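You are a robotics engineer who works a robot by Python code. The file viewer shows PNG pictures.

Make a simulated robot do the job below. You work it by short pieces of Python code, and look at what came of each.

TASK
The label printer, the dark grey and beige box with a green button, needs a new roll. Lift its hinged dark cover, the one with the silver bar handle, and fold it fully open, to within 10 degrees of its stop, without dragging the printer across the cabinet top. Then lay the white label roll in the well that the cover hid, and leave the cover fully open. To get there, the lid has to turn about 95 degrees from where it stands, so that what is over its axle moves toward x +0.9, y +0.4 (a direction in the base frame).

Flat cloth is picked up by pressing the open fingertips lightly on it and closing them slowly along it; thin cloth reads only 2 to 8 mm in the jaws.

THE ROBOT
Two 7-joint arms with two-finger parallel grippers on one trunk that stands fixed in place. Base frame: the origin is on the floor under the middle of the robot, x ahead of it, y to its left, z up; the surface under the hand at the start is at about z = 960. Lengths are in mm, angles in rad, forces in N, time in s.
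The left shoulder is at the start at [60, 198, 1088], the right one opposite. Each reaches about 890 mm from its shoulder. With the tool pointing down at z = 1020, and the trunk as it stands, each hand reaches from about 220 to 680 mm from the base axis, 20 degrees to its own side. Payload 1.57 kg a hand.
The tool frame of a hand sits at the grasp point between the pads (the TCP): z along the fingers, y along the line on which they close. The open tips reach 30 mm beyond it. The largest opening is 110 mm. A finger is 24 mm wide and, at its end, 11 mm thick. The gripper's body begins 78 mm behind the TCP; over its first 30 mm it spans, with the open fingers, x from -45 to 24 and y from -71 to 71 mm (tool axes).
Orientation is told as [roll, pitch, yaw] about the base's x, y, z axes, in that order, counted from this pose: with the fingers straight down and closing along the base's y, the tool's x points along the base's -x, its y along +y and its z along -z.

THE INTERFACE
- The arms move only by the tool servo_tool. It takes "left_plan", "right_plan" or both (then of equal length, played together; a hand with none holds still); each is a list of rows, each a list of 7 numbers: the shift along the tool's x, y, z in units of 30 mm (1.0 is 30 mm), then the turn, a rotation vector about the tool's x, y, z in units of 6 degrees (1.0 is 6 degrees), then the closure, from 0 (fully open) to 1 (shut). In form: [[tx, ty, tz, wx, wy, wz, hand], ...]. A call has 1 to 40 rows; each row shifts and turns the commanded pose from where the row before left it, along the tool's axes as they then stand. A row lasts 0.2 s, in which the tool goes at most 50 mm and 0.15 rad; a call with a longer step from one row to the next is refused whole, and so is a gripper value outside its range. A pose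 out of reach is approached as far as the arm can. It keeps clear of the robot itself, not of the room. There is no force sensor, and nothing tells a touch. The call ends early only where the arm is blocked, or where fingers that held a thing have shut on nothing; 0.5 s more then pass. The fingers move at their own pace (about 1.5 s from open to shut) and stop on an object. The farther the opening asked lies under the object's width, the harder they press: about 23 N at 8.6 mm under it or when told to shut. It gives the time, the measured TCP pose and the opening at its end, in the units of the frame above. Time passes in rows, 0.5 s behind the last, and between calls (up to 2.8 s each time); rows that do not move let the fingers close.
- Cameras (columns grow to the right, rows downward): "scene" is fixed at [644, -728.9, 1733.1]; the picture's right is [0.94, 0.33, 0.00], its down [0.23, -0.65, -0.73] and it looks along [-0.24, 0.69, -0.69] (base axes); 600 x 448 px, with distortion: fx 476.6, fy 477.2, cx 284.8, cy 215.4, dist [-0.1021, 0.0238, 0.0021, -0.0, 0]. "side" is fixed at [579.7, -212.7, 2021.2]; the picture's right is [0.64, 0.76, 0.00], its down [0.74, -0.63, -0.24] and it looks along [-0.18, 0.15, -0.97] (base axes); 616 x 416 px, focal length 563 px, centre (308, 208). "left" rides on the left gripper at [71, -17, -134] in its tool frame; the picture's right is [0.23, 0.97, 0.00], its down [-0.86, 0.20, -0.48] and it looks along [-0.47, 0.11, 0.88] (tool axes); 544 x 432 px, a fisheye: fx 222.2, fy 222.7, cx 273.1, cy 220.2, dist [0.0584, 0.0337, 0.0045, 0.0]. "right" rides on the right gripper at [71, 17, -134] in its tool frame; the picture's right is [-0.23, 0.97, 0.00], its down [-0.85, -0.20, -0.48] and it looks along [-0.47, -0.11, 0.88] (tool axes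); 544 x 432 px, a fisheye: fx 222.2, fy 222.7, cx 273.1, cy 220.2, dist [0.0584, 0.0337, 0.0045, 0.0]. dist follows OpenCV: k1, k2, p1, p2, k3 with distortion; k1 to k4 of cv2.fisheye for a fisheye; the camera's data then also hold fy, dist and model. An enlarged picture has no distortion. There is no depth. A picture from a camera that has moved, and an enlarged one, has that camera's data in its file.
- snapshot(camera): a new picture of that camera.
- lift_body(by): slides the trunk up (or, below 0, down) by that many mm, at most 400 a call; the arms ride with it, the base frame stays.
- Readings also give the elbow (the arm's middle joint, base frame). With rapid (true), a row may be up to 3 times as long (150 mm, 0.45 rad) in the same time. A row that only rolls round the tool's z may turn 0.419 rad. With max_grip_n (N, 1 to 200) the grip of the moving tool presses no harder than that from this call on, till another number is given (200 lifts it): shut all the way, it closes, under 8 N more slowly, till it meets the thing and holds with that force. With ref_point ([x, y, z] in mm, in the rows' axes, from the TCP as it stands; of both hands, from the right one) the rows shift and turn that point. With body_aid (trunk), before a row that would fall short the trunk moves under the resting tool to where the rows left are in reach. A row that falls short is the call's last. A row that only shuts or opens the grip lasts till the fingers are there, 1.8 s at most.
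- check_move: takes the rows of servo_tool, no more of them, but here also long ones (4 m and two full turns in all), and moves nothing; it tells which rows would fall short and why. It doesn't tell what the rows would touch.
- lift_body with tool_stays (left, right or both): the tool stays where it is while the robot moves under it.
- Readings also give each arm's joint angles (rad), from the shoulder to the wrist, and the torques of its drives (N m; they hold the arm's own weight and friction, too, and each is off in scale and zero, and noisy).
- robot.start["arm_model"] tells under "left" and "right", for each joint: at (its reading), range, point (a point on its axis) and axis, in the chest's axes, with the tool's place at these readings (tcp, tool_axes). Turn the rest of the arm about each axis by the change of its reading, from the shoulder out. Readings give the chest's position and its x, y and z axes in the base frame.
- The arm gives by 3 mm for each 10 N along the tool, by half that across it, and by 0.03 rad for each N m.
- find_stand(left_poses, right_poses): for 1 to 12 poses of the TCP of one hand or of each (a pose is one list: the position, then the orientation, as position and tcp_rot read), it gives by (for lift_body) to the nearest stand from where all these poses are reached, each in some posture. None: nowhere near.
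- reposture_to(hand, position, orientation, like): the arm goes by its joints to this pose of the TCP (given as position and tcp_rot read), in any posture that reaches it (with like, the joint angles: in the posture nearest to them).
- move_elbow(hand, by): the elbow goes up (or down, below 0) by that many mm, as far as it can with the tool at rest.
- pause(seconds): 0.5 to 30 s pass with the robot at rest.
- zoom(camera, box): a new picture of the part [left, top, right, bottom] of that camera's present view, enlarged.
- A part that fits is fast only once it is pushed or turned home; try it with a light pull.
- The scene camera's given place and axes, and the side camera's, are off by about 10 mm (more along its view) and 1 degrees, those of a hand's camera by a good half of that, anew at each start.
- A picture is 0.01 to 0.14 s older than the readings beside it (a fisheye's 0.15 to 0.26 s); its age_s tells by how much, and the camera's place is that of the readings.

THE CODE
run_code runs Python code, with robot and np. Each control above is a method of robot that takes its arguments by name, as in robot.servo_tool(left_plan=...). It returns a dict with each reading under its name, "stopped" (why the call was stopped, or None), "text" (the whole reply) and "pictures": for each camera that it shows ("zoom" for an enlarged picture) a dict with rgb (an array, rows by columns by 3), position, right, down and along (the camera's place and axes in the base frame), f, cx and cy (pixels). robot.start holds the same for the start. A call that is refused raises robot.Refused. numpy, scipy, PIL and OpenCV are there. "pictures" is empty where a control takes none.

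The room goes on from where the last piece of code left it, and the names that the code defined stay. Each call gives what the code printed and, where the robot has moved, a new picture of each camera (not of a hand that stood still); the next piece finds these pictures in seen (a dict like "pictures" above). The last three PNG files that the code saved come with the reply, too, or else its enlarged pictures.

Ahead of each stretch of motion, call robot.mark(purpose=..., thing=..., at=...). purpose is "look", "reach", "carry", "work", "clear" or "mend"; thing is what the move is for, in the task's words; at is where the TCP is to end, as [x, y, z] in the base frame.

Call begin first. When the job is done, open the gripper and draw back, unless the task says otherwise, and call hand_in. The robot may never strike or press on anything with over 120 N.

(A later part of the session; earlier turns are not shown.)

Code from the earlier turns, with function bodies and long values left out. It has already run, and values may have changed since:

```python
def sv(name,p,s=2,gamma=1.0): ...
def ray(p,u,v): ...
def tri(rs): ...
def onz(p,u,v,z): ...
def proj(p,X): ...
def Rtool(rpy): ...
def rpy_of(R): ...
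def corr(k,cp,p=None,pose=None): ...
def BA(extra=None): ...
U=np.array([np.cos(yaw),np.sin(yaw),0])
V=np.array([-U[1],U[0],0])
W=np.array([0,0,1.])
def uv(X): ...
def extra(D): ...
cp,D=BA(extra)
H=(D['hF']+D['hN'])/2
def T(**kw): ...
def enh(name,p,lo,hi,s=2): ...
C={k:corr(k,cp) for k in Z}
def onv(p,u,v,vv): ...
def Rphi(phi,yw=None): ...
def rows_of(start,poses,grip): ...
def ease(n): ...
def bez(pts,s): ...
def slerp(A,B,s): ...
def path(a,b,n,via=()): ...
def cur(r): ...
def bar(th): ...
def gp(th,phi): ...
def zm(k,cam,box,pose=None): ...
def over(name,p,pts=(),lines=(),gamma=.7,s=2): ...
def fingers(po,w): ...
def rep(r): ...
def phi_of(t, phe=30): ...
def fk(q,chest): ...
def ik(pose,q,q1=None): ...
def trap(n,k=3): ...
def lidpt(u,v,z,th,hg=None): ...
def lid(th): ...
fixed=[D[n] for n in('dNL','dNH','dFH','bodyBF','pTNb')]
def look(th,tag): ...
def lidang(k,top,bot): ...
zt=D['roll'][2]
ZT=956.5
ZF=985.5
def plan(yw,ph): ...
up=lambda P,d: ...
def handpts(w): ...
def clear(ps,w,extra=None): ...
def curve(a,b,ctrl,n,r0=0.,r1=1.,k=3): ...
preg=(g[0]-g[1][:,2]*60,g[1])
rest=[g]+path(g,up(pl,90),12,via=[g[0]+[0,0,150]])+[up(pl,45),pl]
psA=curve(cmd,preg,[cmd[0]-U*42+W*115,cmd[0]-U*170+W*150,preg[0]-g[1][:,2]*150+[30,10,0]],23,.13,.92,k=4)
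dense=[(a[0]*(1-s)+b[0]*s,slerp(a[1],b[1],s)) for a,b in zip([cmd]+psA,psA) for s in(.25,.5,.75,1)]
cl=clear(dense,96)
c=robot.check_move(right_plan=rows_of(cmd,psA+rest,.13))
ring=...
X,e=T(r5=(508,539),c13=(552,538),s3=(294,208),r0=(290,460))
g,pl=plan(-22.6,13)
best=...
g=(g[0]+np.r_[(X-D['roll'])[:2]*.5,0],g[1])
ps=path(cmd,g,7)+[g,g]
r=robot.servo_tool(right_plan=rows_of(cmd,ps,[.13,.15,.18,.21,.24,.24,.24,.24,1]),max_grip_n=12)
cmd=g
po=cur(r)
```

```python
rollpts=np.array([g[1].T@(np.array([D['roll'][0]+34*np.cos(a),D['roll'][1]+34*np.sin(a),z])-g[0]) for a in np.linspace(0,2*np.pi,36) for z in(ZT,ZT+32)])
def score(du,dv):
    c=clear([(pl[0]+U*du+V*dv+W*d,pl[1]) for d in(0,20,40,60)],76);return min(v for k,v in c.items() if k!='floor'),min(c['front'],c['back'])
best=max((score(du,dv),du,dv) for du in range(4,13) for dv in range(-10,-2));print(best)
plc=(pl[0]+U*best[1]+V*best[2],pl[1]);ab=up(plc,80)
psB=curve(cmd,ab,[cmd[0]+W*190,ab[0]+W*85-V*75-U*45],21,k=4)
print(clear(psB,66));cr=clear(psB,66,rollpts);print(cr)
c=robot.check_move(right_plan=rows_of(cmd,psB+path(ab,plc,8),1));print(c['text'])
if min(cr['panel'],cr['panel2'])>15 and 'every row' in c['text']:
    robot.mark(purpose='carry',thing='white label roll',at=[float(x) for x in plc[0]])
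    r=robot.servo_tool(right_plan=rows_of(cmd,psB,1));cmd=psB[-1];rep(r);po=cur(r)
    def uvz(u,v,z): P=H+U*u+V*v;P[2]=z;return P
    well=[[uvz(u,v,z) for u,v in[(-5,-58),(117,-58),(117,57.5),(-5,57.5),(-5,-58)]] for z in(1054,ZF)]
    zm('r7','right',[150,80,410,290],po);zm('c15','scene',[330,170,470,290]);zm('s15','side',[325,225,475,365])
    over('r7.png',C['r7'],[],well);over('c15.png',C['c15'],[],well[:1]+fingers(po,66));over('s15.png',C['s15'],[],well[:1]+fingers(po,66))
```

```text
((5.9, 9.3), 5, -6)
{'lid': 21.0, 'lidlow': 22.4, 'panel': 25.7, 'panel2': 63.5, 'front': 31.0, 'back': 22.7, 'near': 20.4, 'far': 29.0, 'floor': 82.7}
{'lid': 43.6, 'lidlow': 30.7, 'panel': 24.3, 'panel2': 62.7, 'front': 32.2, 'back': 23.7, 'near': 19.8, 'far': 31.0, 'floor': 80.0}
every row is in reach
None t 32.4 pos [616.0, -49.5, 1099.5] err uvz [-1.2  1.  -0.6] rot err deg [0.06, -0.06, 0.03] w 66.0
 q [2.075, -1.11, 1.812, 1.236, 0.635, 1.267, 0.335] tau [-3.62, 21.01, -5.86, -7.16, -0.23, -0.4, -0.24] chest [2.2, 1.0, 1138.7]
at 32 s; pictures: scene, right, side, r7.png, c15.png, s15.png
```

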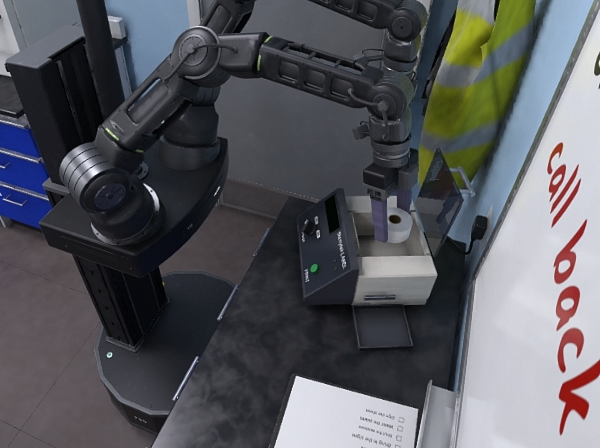

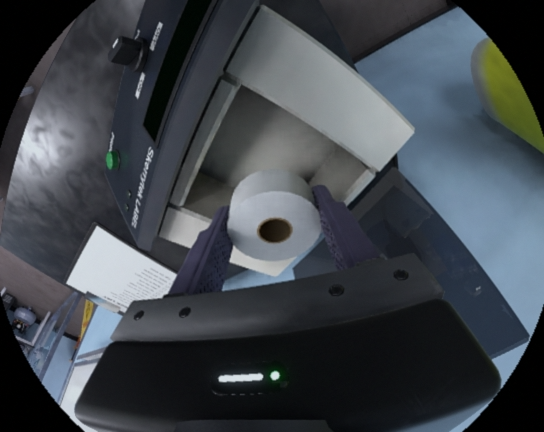

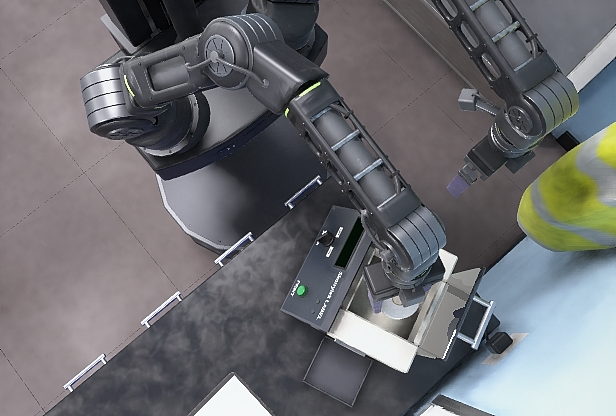

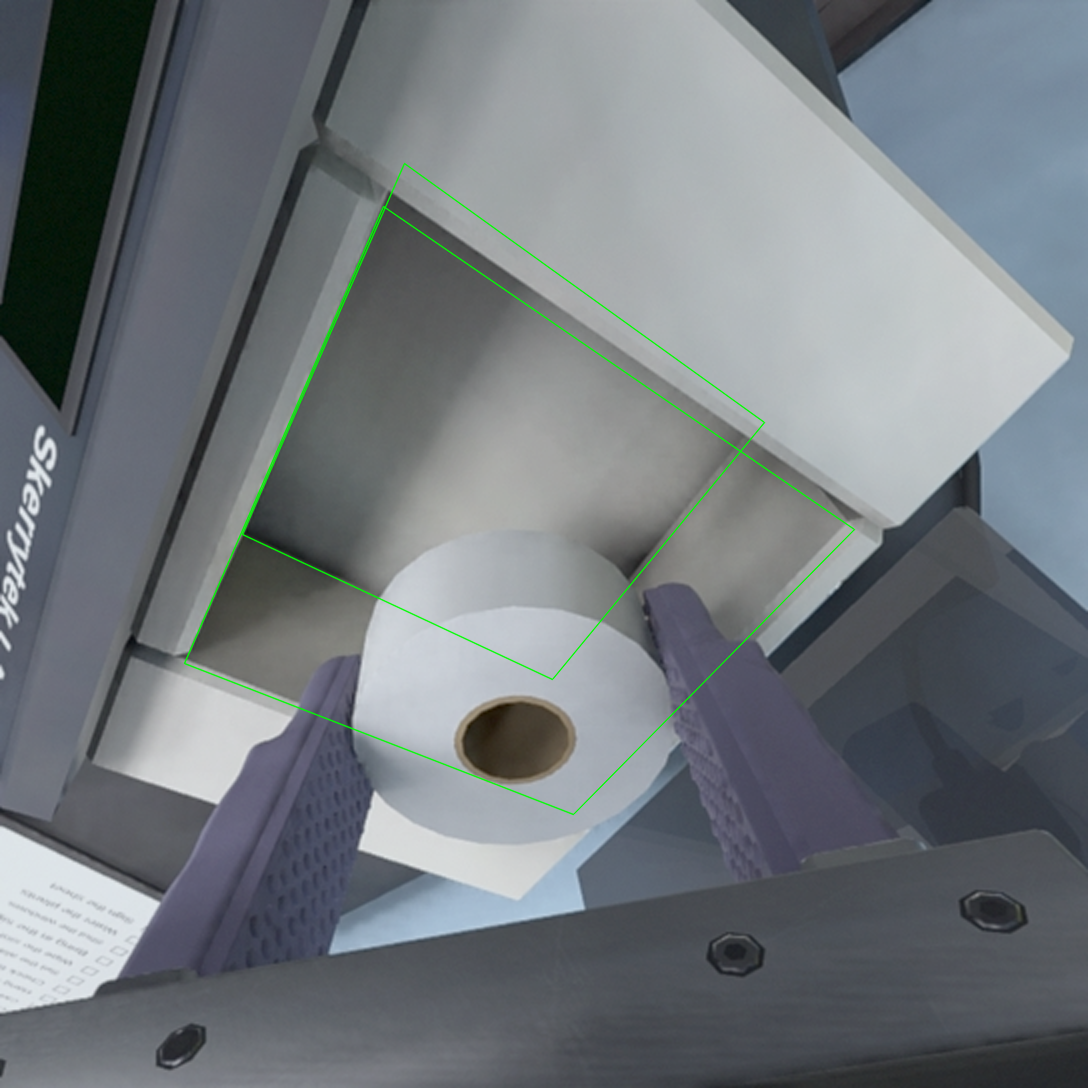

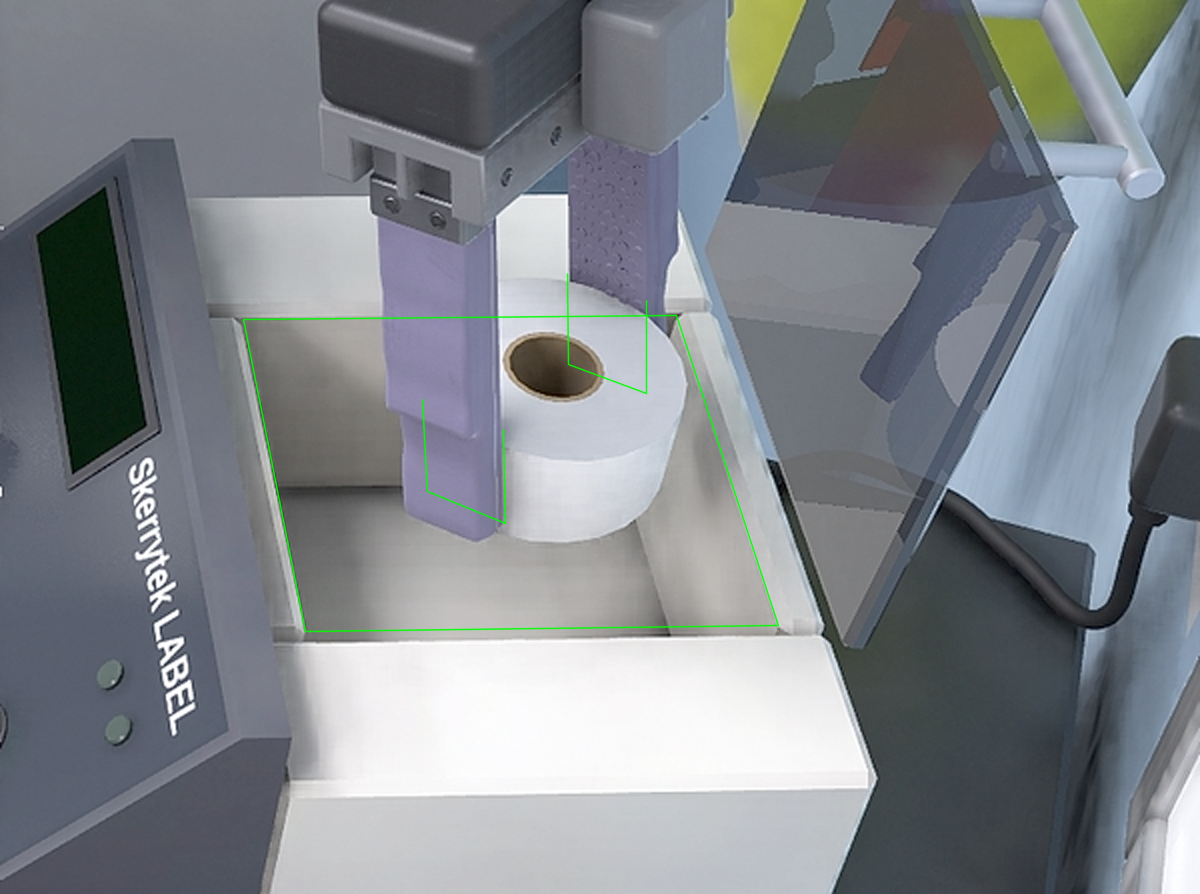

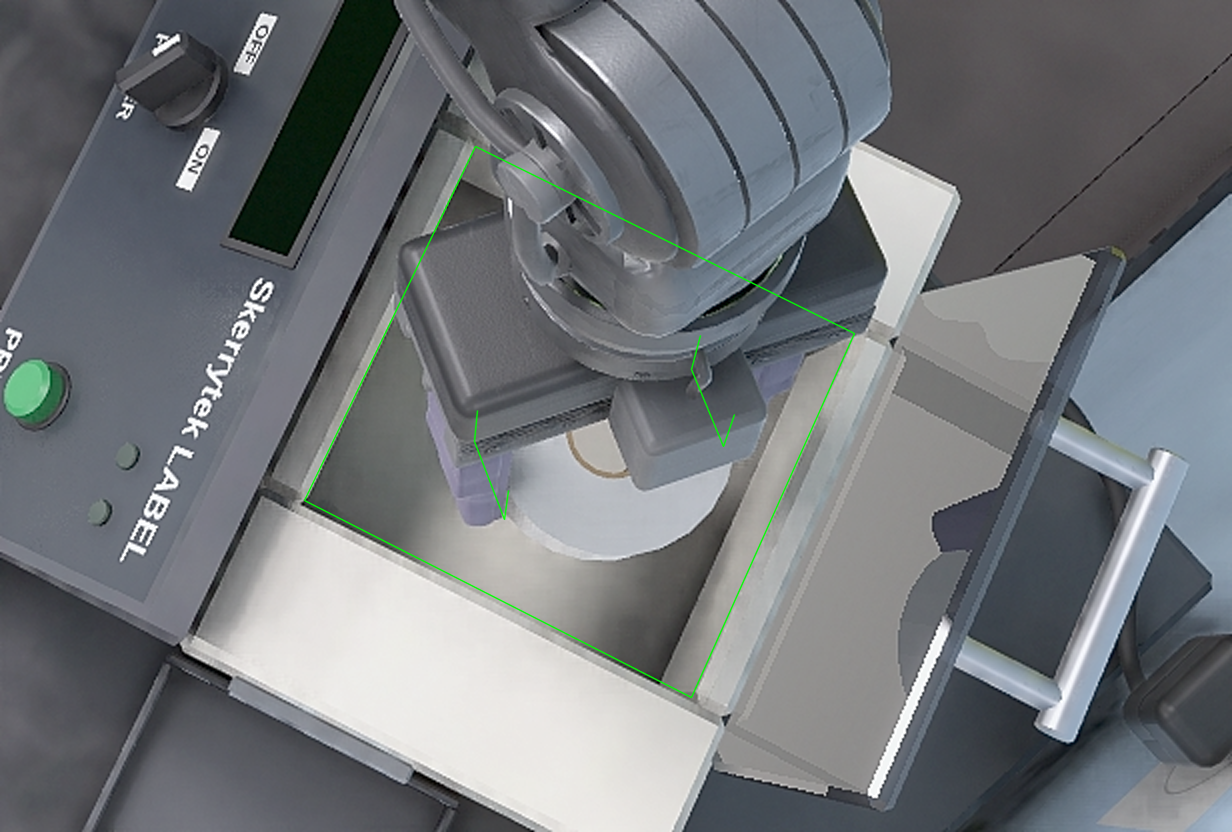

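```python
plc=(plc[0]+U*1-V*1-W*.5,plc[1])
robot.mark(purpose='carry',thing='white label roll',at=[float(x) for x in plc[0]])
ps=path(cmd,plc,10)
r=robot.servo_tool(right_plan=rows_of(cmd,ps,1));cmd=plc;rep(r);po=cur(r)
zm('r8','right',[150,80,410,290],po);zm('c16','scene',[330,170,470,290])
over('r8.png',C['r8'],[],well[1:]);over('c16.png',C['c16'],[],well[:1]+fingers(po,66))
```

```text
None t 34.8 pos [615.8, -49.9, 1019.9] err uvz [-2.5  1.7  0.3] rot err deg [-0.05, -0.06, 0.03] w 66.0
 q [2.084, -1.183, 1.88, 1.372, 0.7, 1.087, 0.293] tau [-3.59, 20.87, -6.36, -7.4, -0.25, -0.28, -0.13] chest [2.3, 1.0, 1138.7]
at 35 s; pictures: scene, right, side, r8.png, c16.png
```

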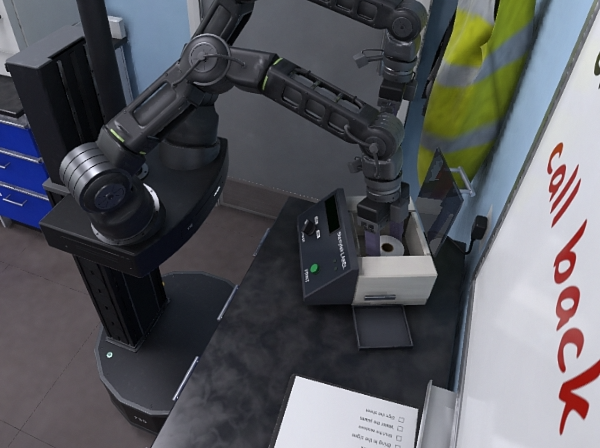

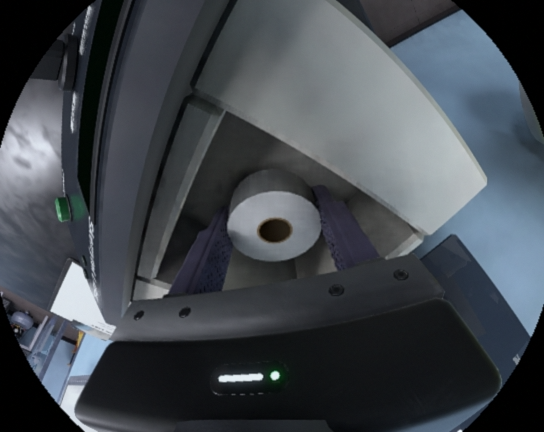

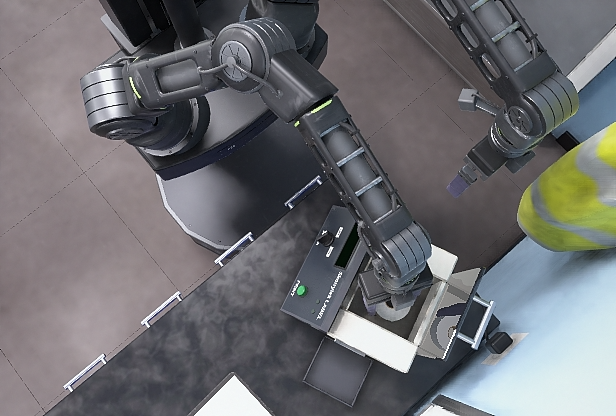

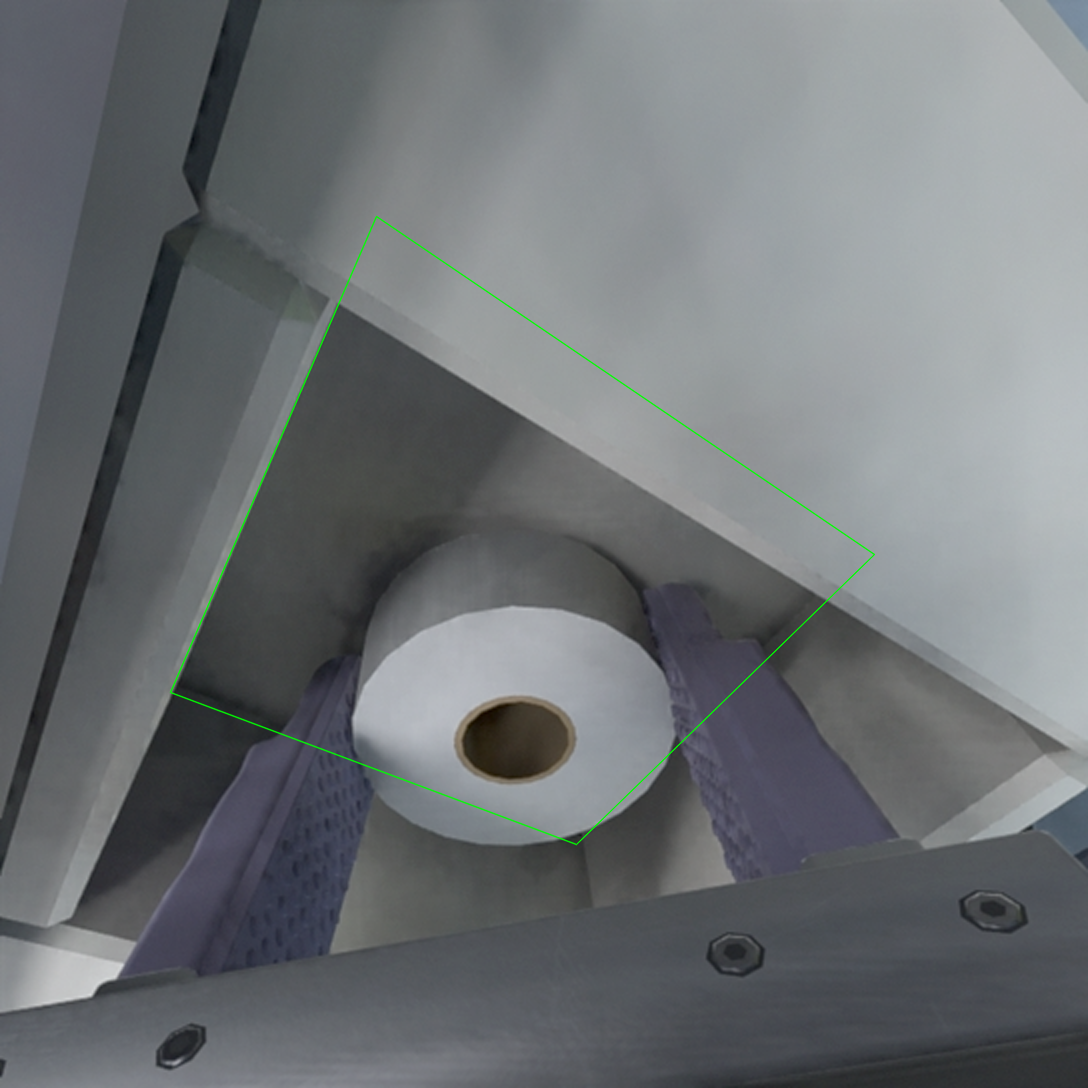

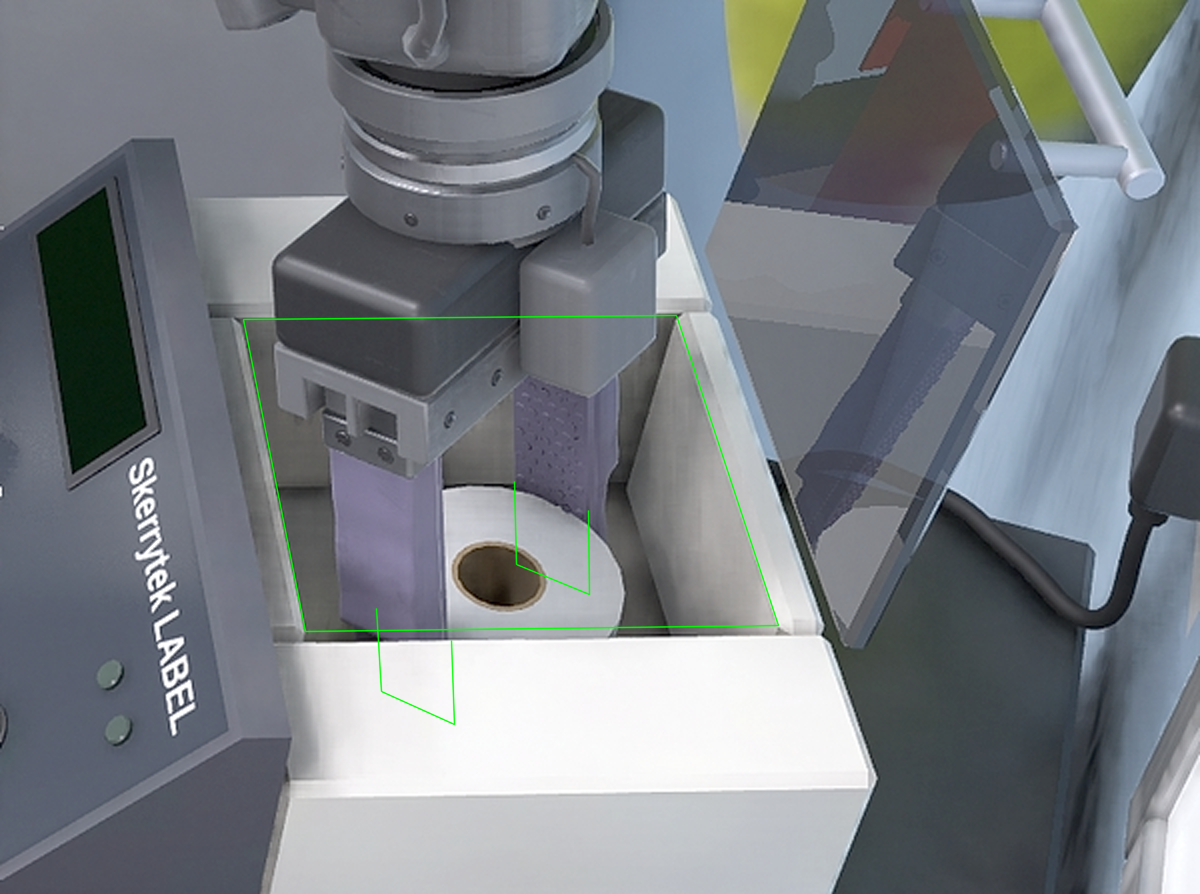

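```python
end=(np.array([470.,-190,1170]),cmd[1])
dn=up(cmd,-1)
psC=curve(dn,end,[dn[0]+W*110,dn[0]+W*165-U*15],15,k=4)
gr=[.32 if p[0][2]<1105 else 0 for p in psC]
cl=clear(psC,75);cl2=clear([p for p,g_ in zip(psC,gr) if g_==0],110);print(cl,cl2)
c=robot.check_move(right_plan=rows_of(cmd,[dn]+psC,[1]+gr));print(c['text'])
if 'every row' in c['text'] and min(cl2.values())>8:
    robot.mark(purpose='clear',thing='white label roll',at=[float(x) for x in end[0]])
    r=robot.servo_tool(right_plan=rows_of(cmd,[dn,dn,dn]+psC,[1,.32,.32]+gr));cmd=end;rep(r)
    zm('c17','scene',[290,140,500,320]);zm('s17','side',[270,195,510,410]);zm('c18','scene',[365,150,495,290])
    over('c17.png',C['c17'],fixed);over('s17.png',C['s17'],fixed+[D['pFN'],D['pFF']]);over('c18.png',C['c18'],fixed+[X for L in lid(95) for X in L])
```

```text
{'lid': 20.8, 'lidlow': 19.4, 'panel': 20.5, 'panel2': 66.0, 'front': 11.4, 'back': 9.3, 'near': 5.2, 'far': 8.9, 'floor': 7.2} {'lid': 26.1, 'lidlow': 25.9, 'panel': 22.7, 'panel2': 68.2, 'front': 41.2, 'back': 49.9, 'near': 41.4, 'far': 44.8, 'floor': 111.7}
every row is in reach
None t 39.0 pos [468.3, -189.0, 1170.0] err uvz [-1.2  1.6  0. ] rot err deg [-0.05, -0.06, 0.03] w 110.2
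 q [1.543, -0.77, 1.325, 1.848, 0.391, 1.194, 0.089] tau [-1.61, 4.07, -3.59, -8.98, -0.22, -0.26, -0.12] chest [0.9, -0.7, 1138.8]
at 39 s; pictures: scene, right, side, c17.png, s17.png, c18.png
```

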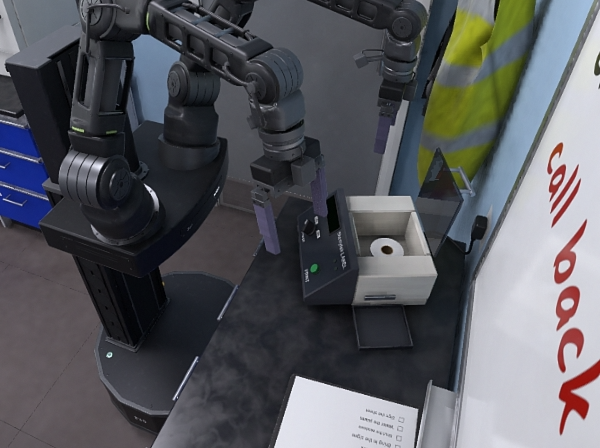

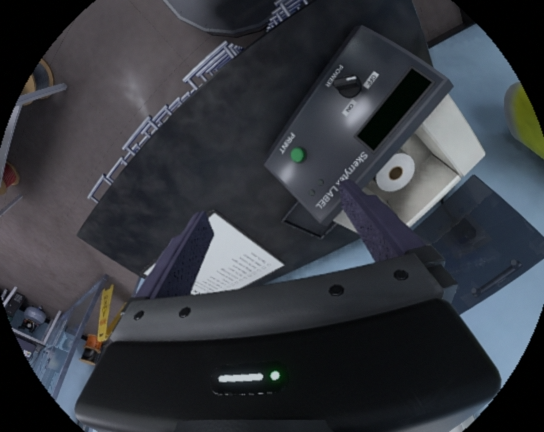

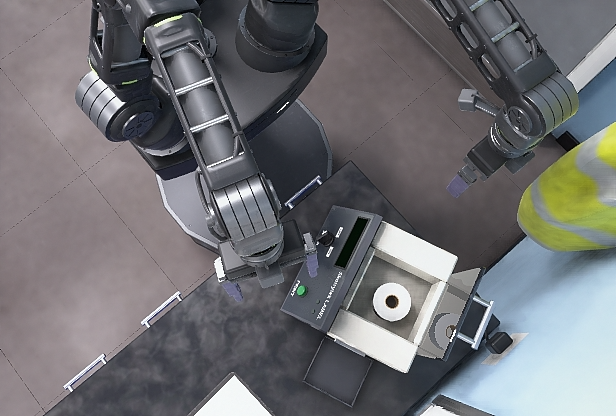

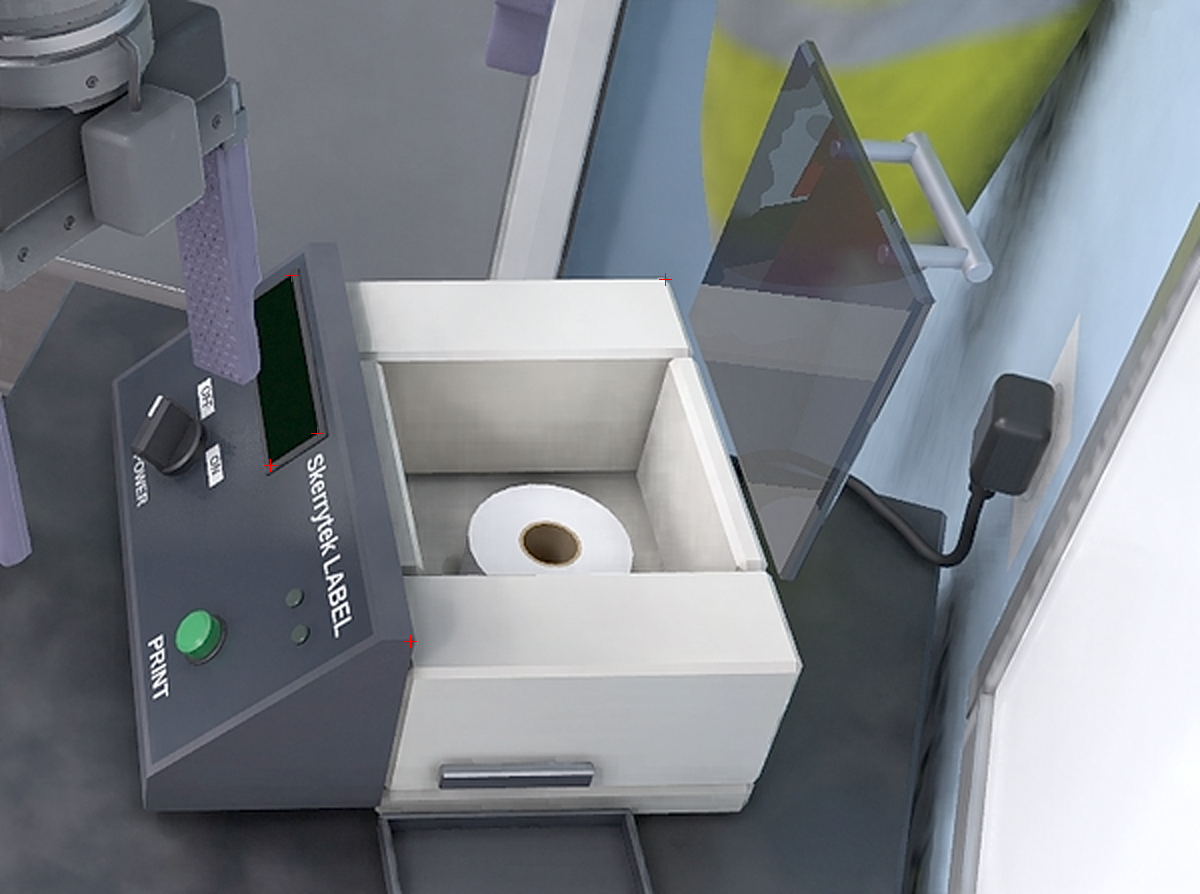

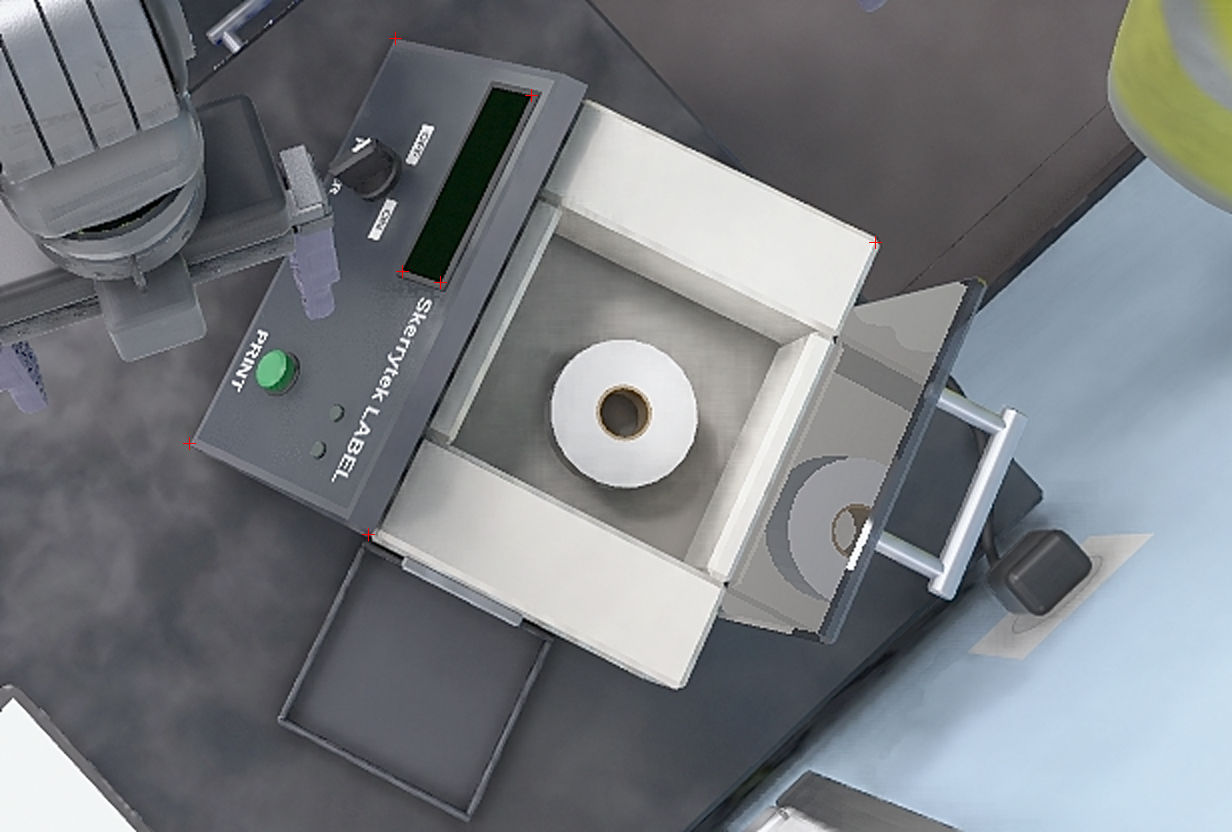

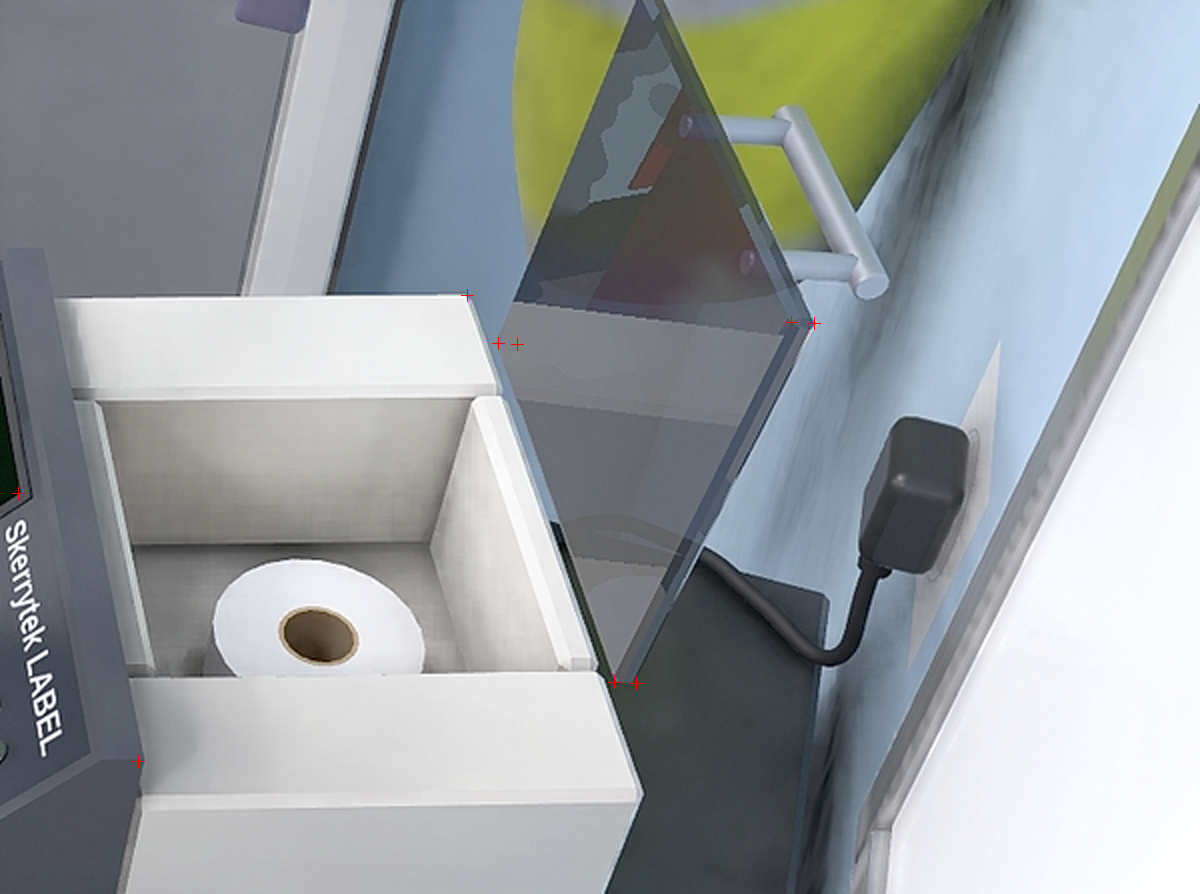

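Request:
hand_in()

```text
Handed in.
```

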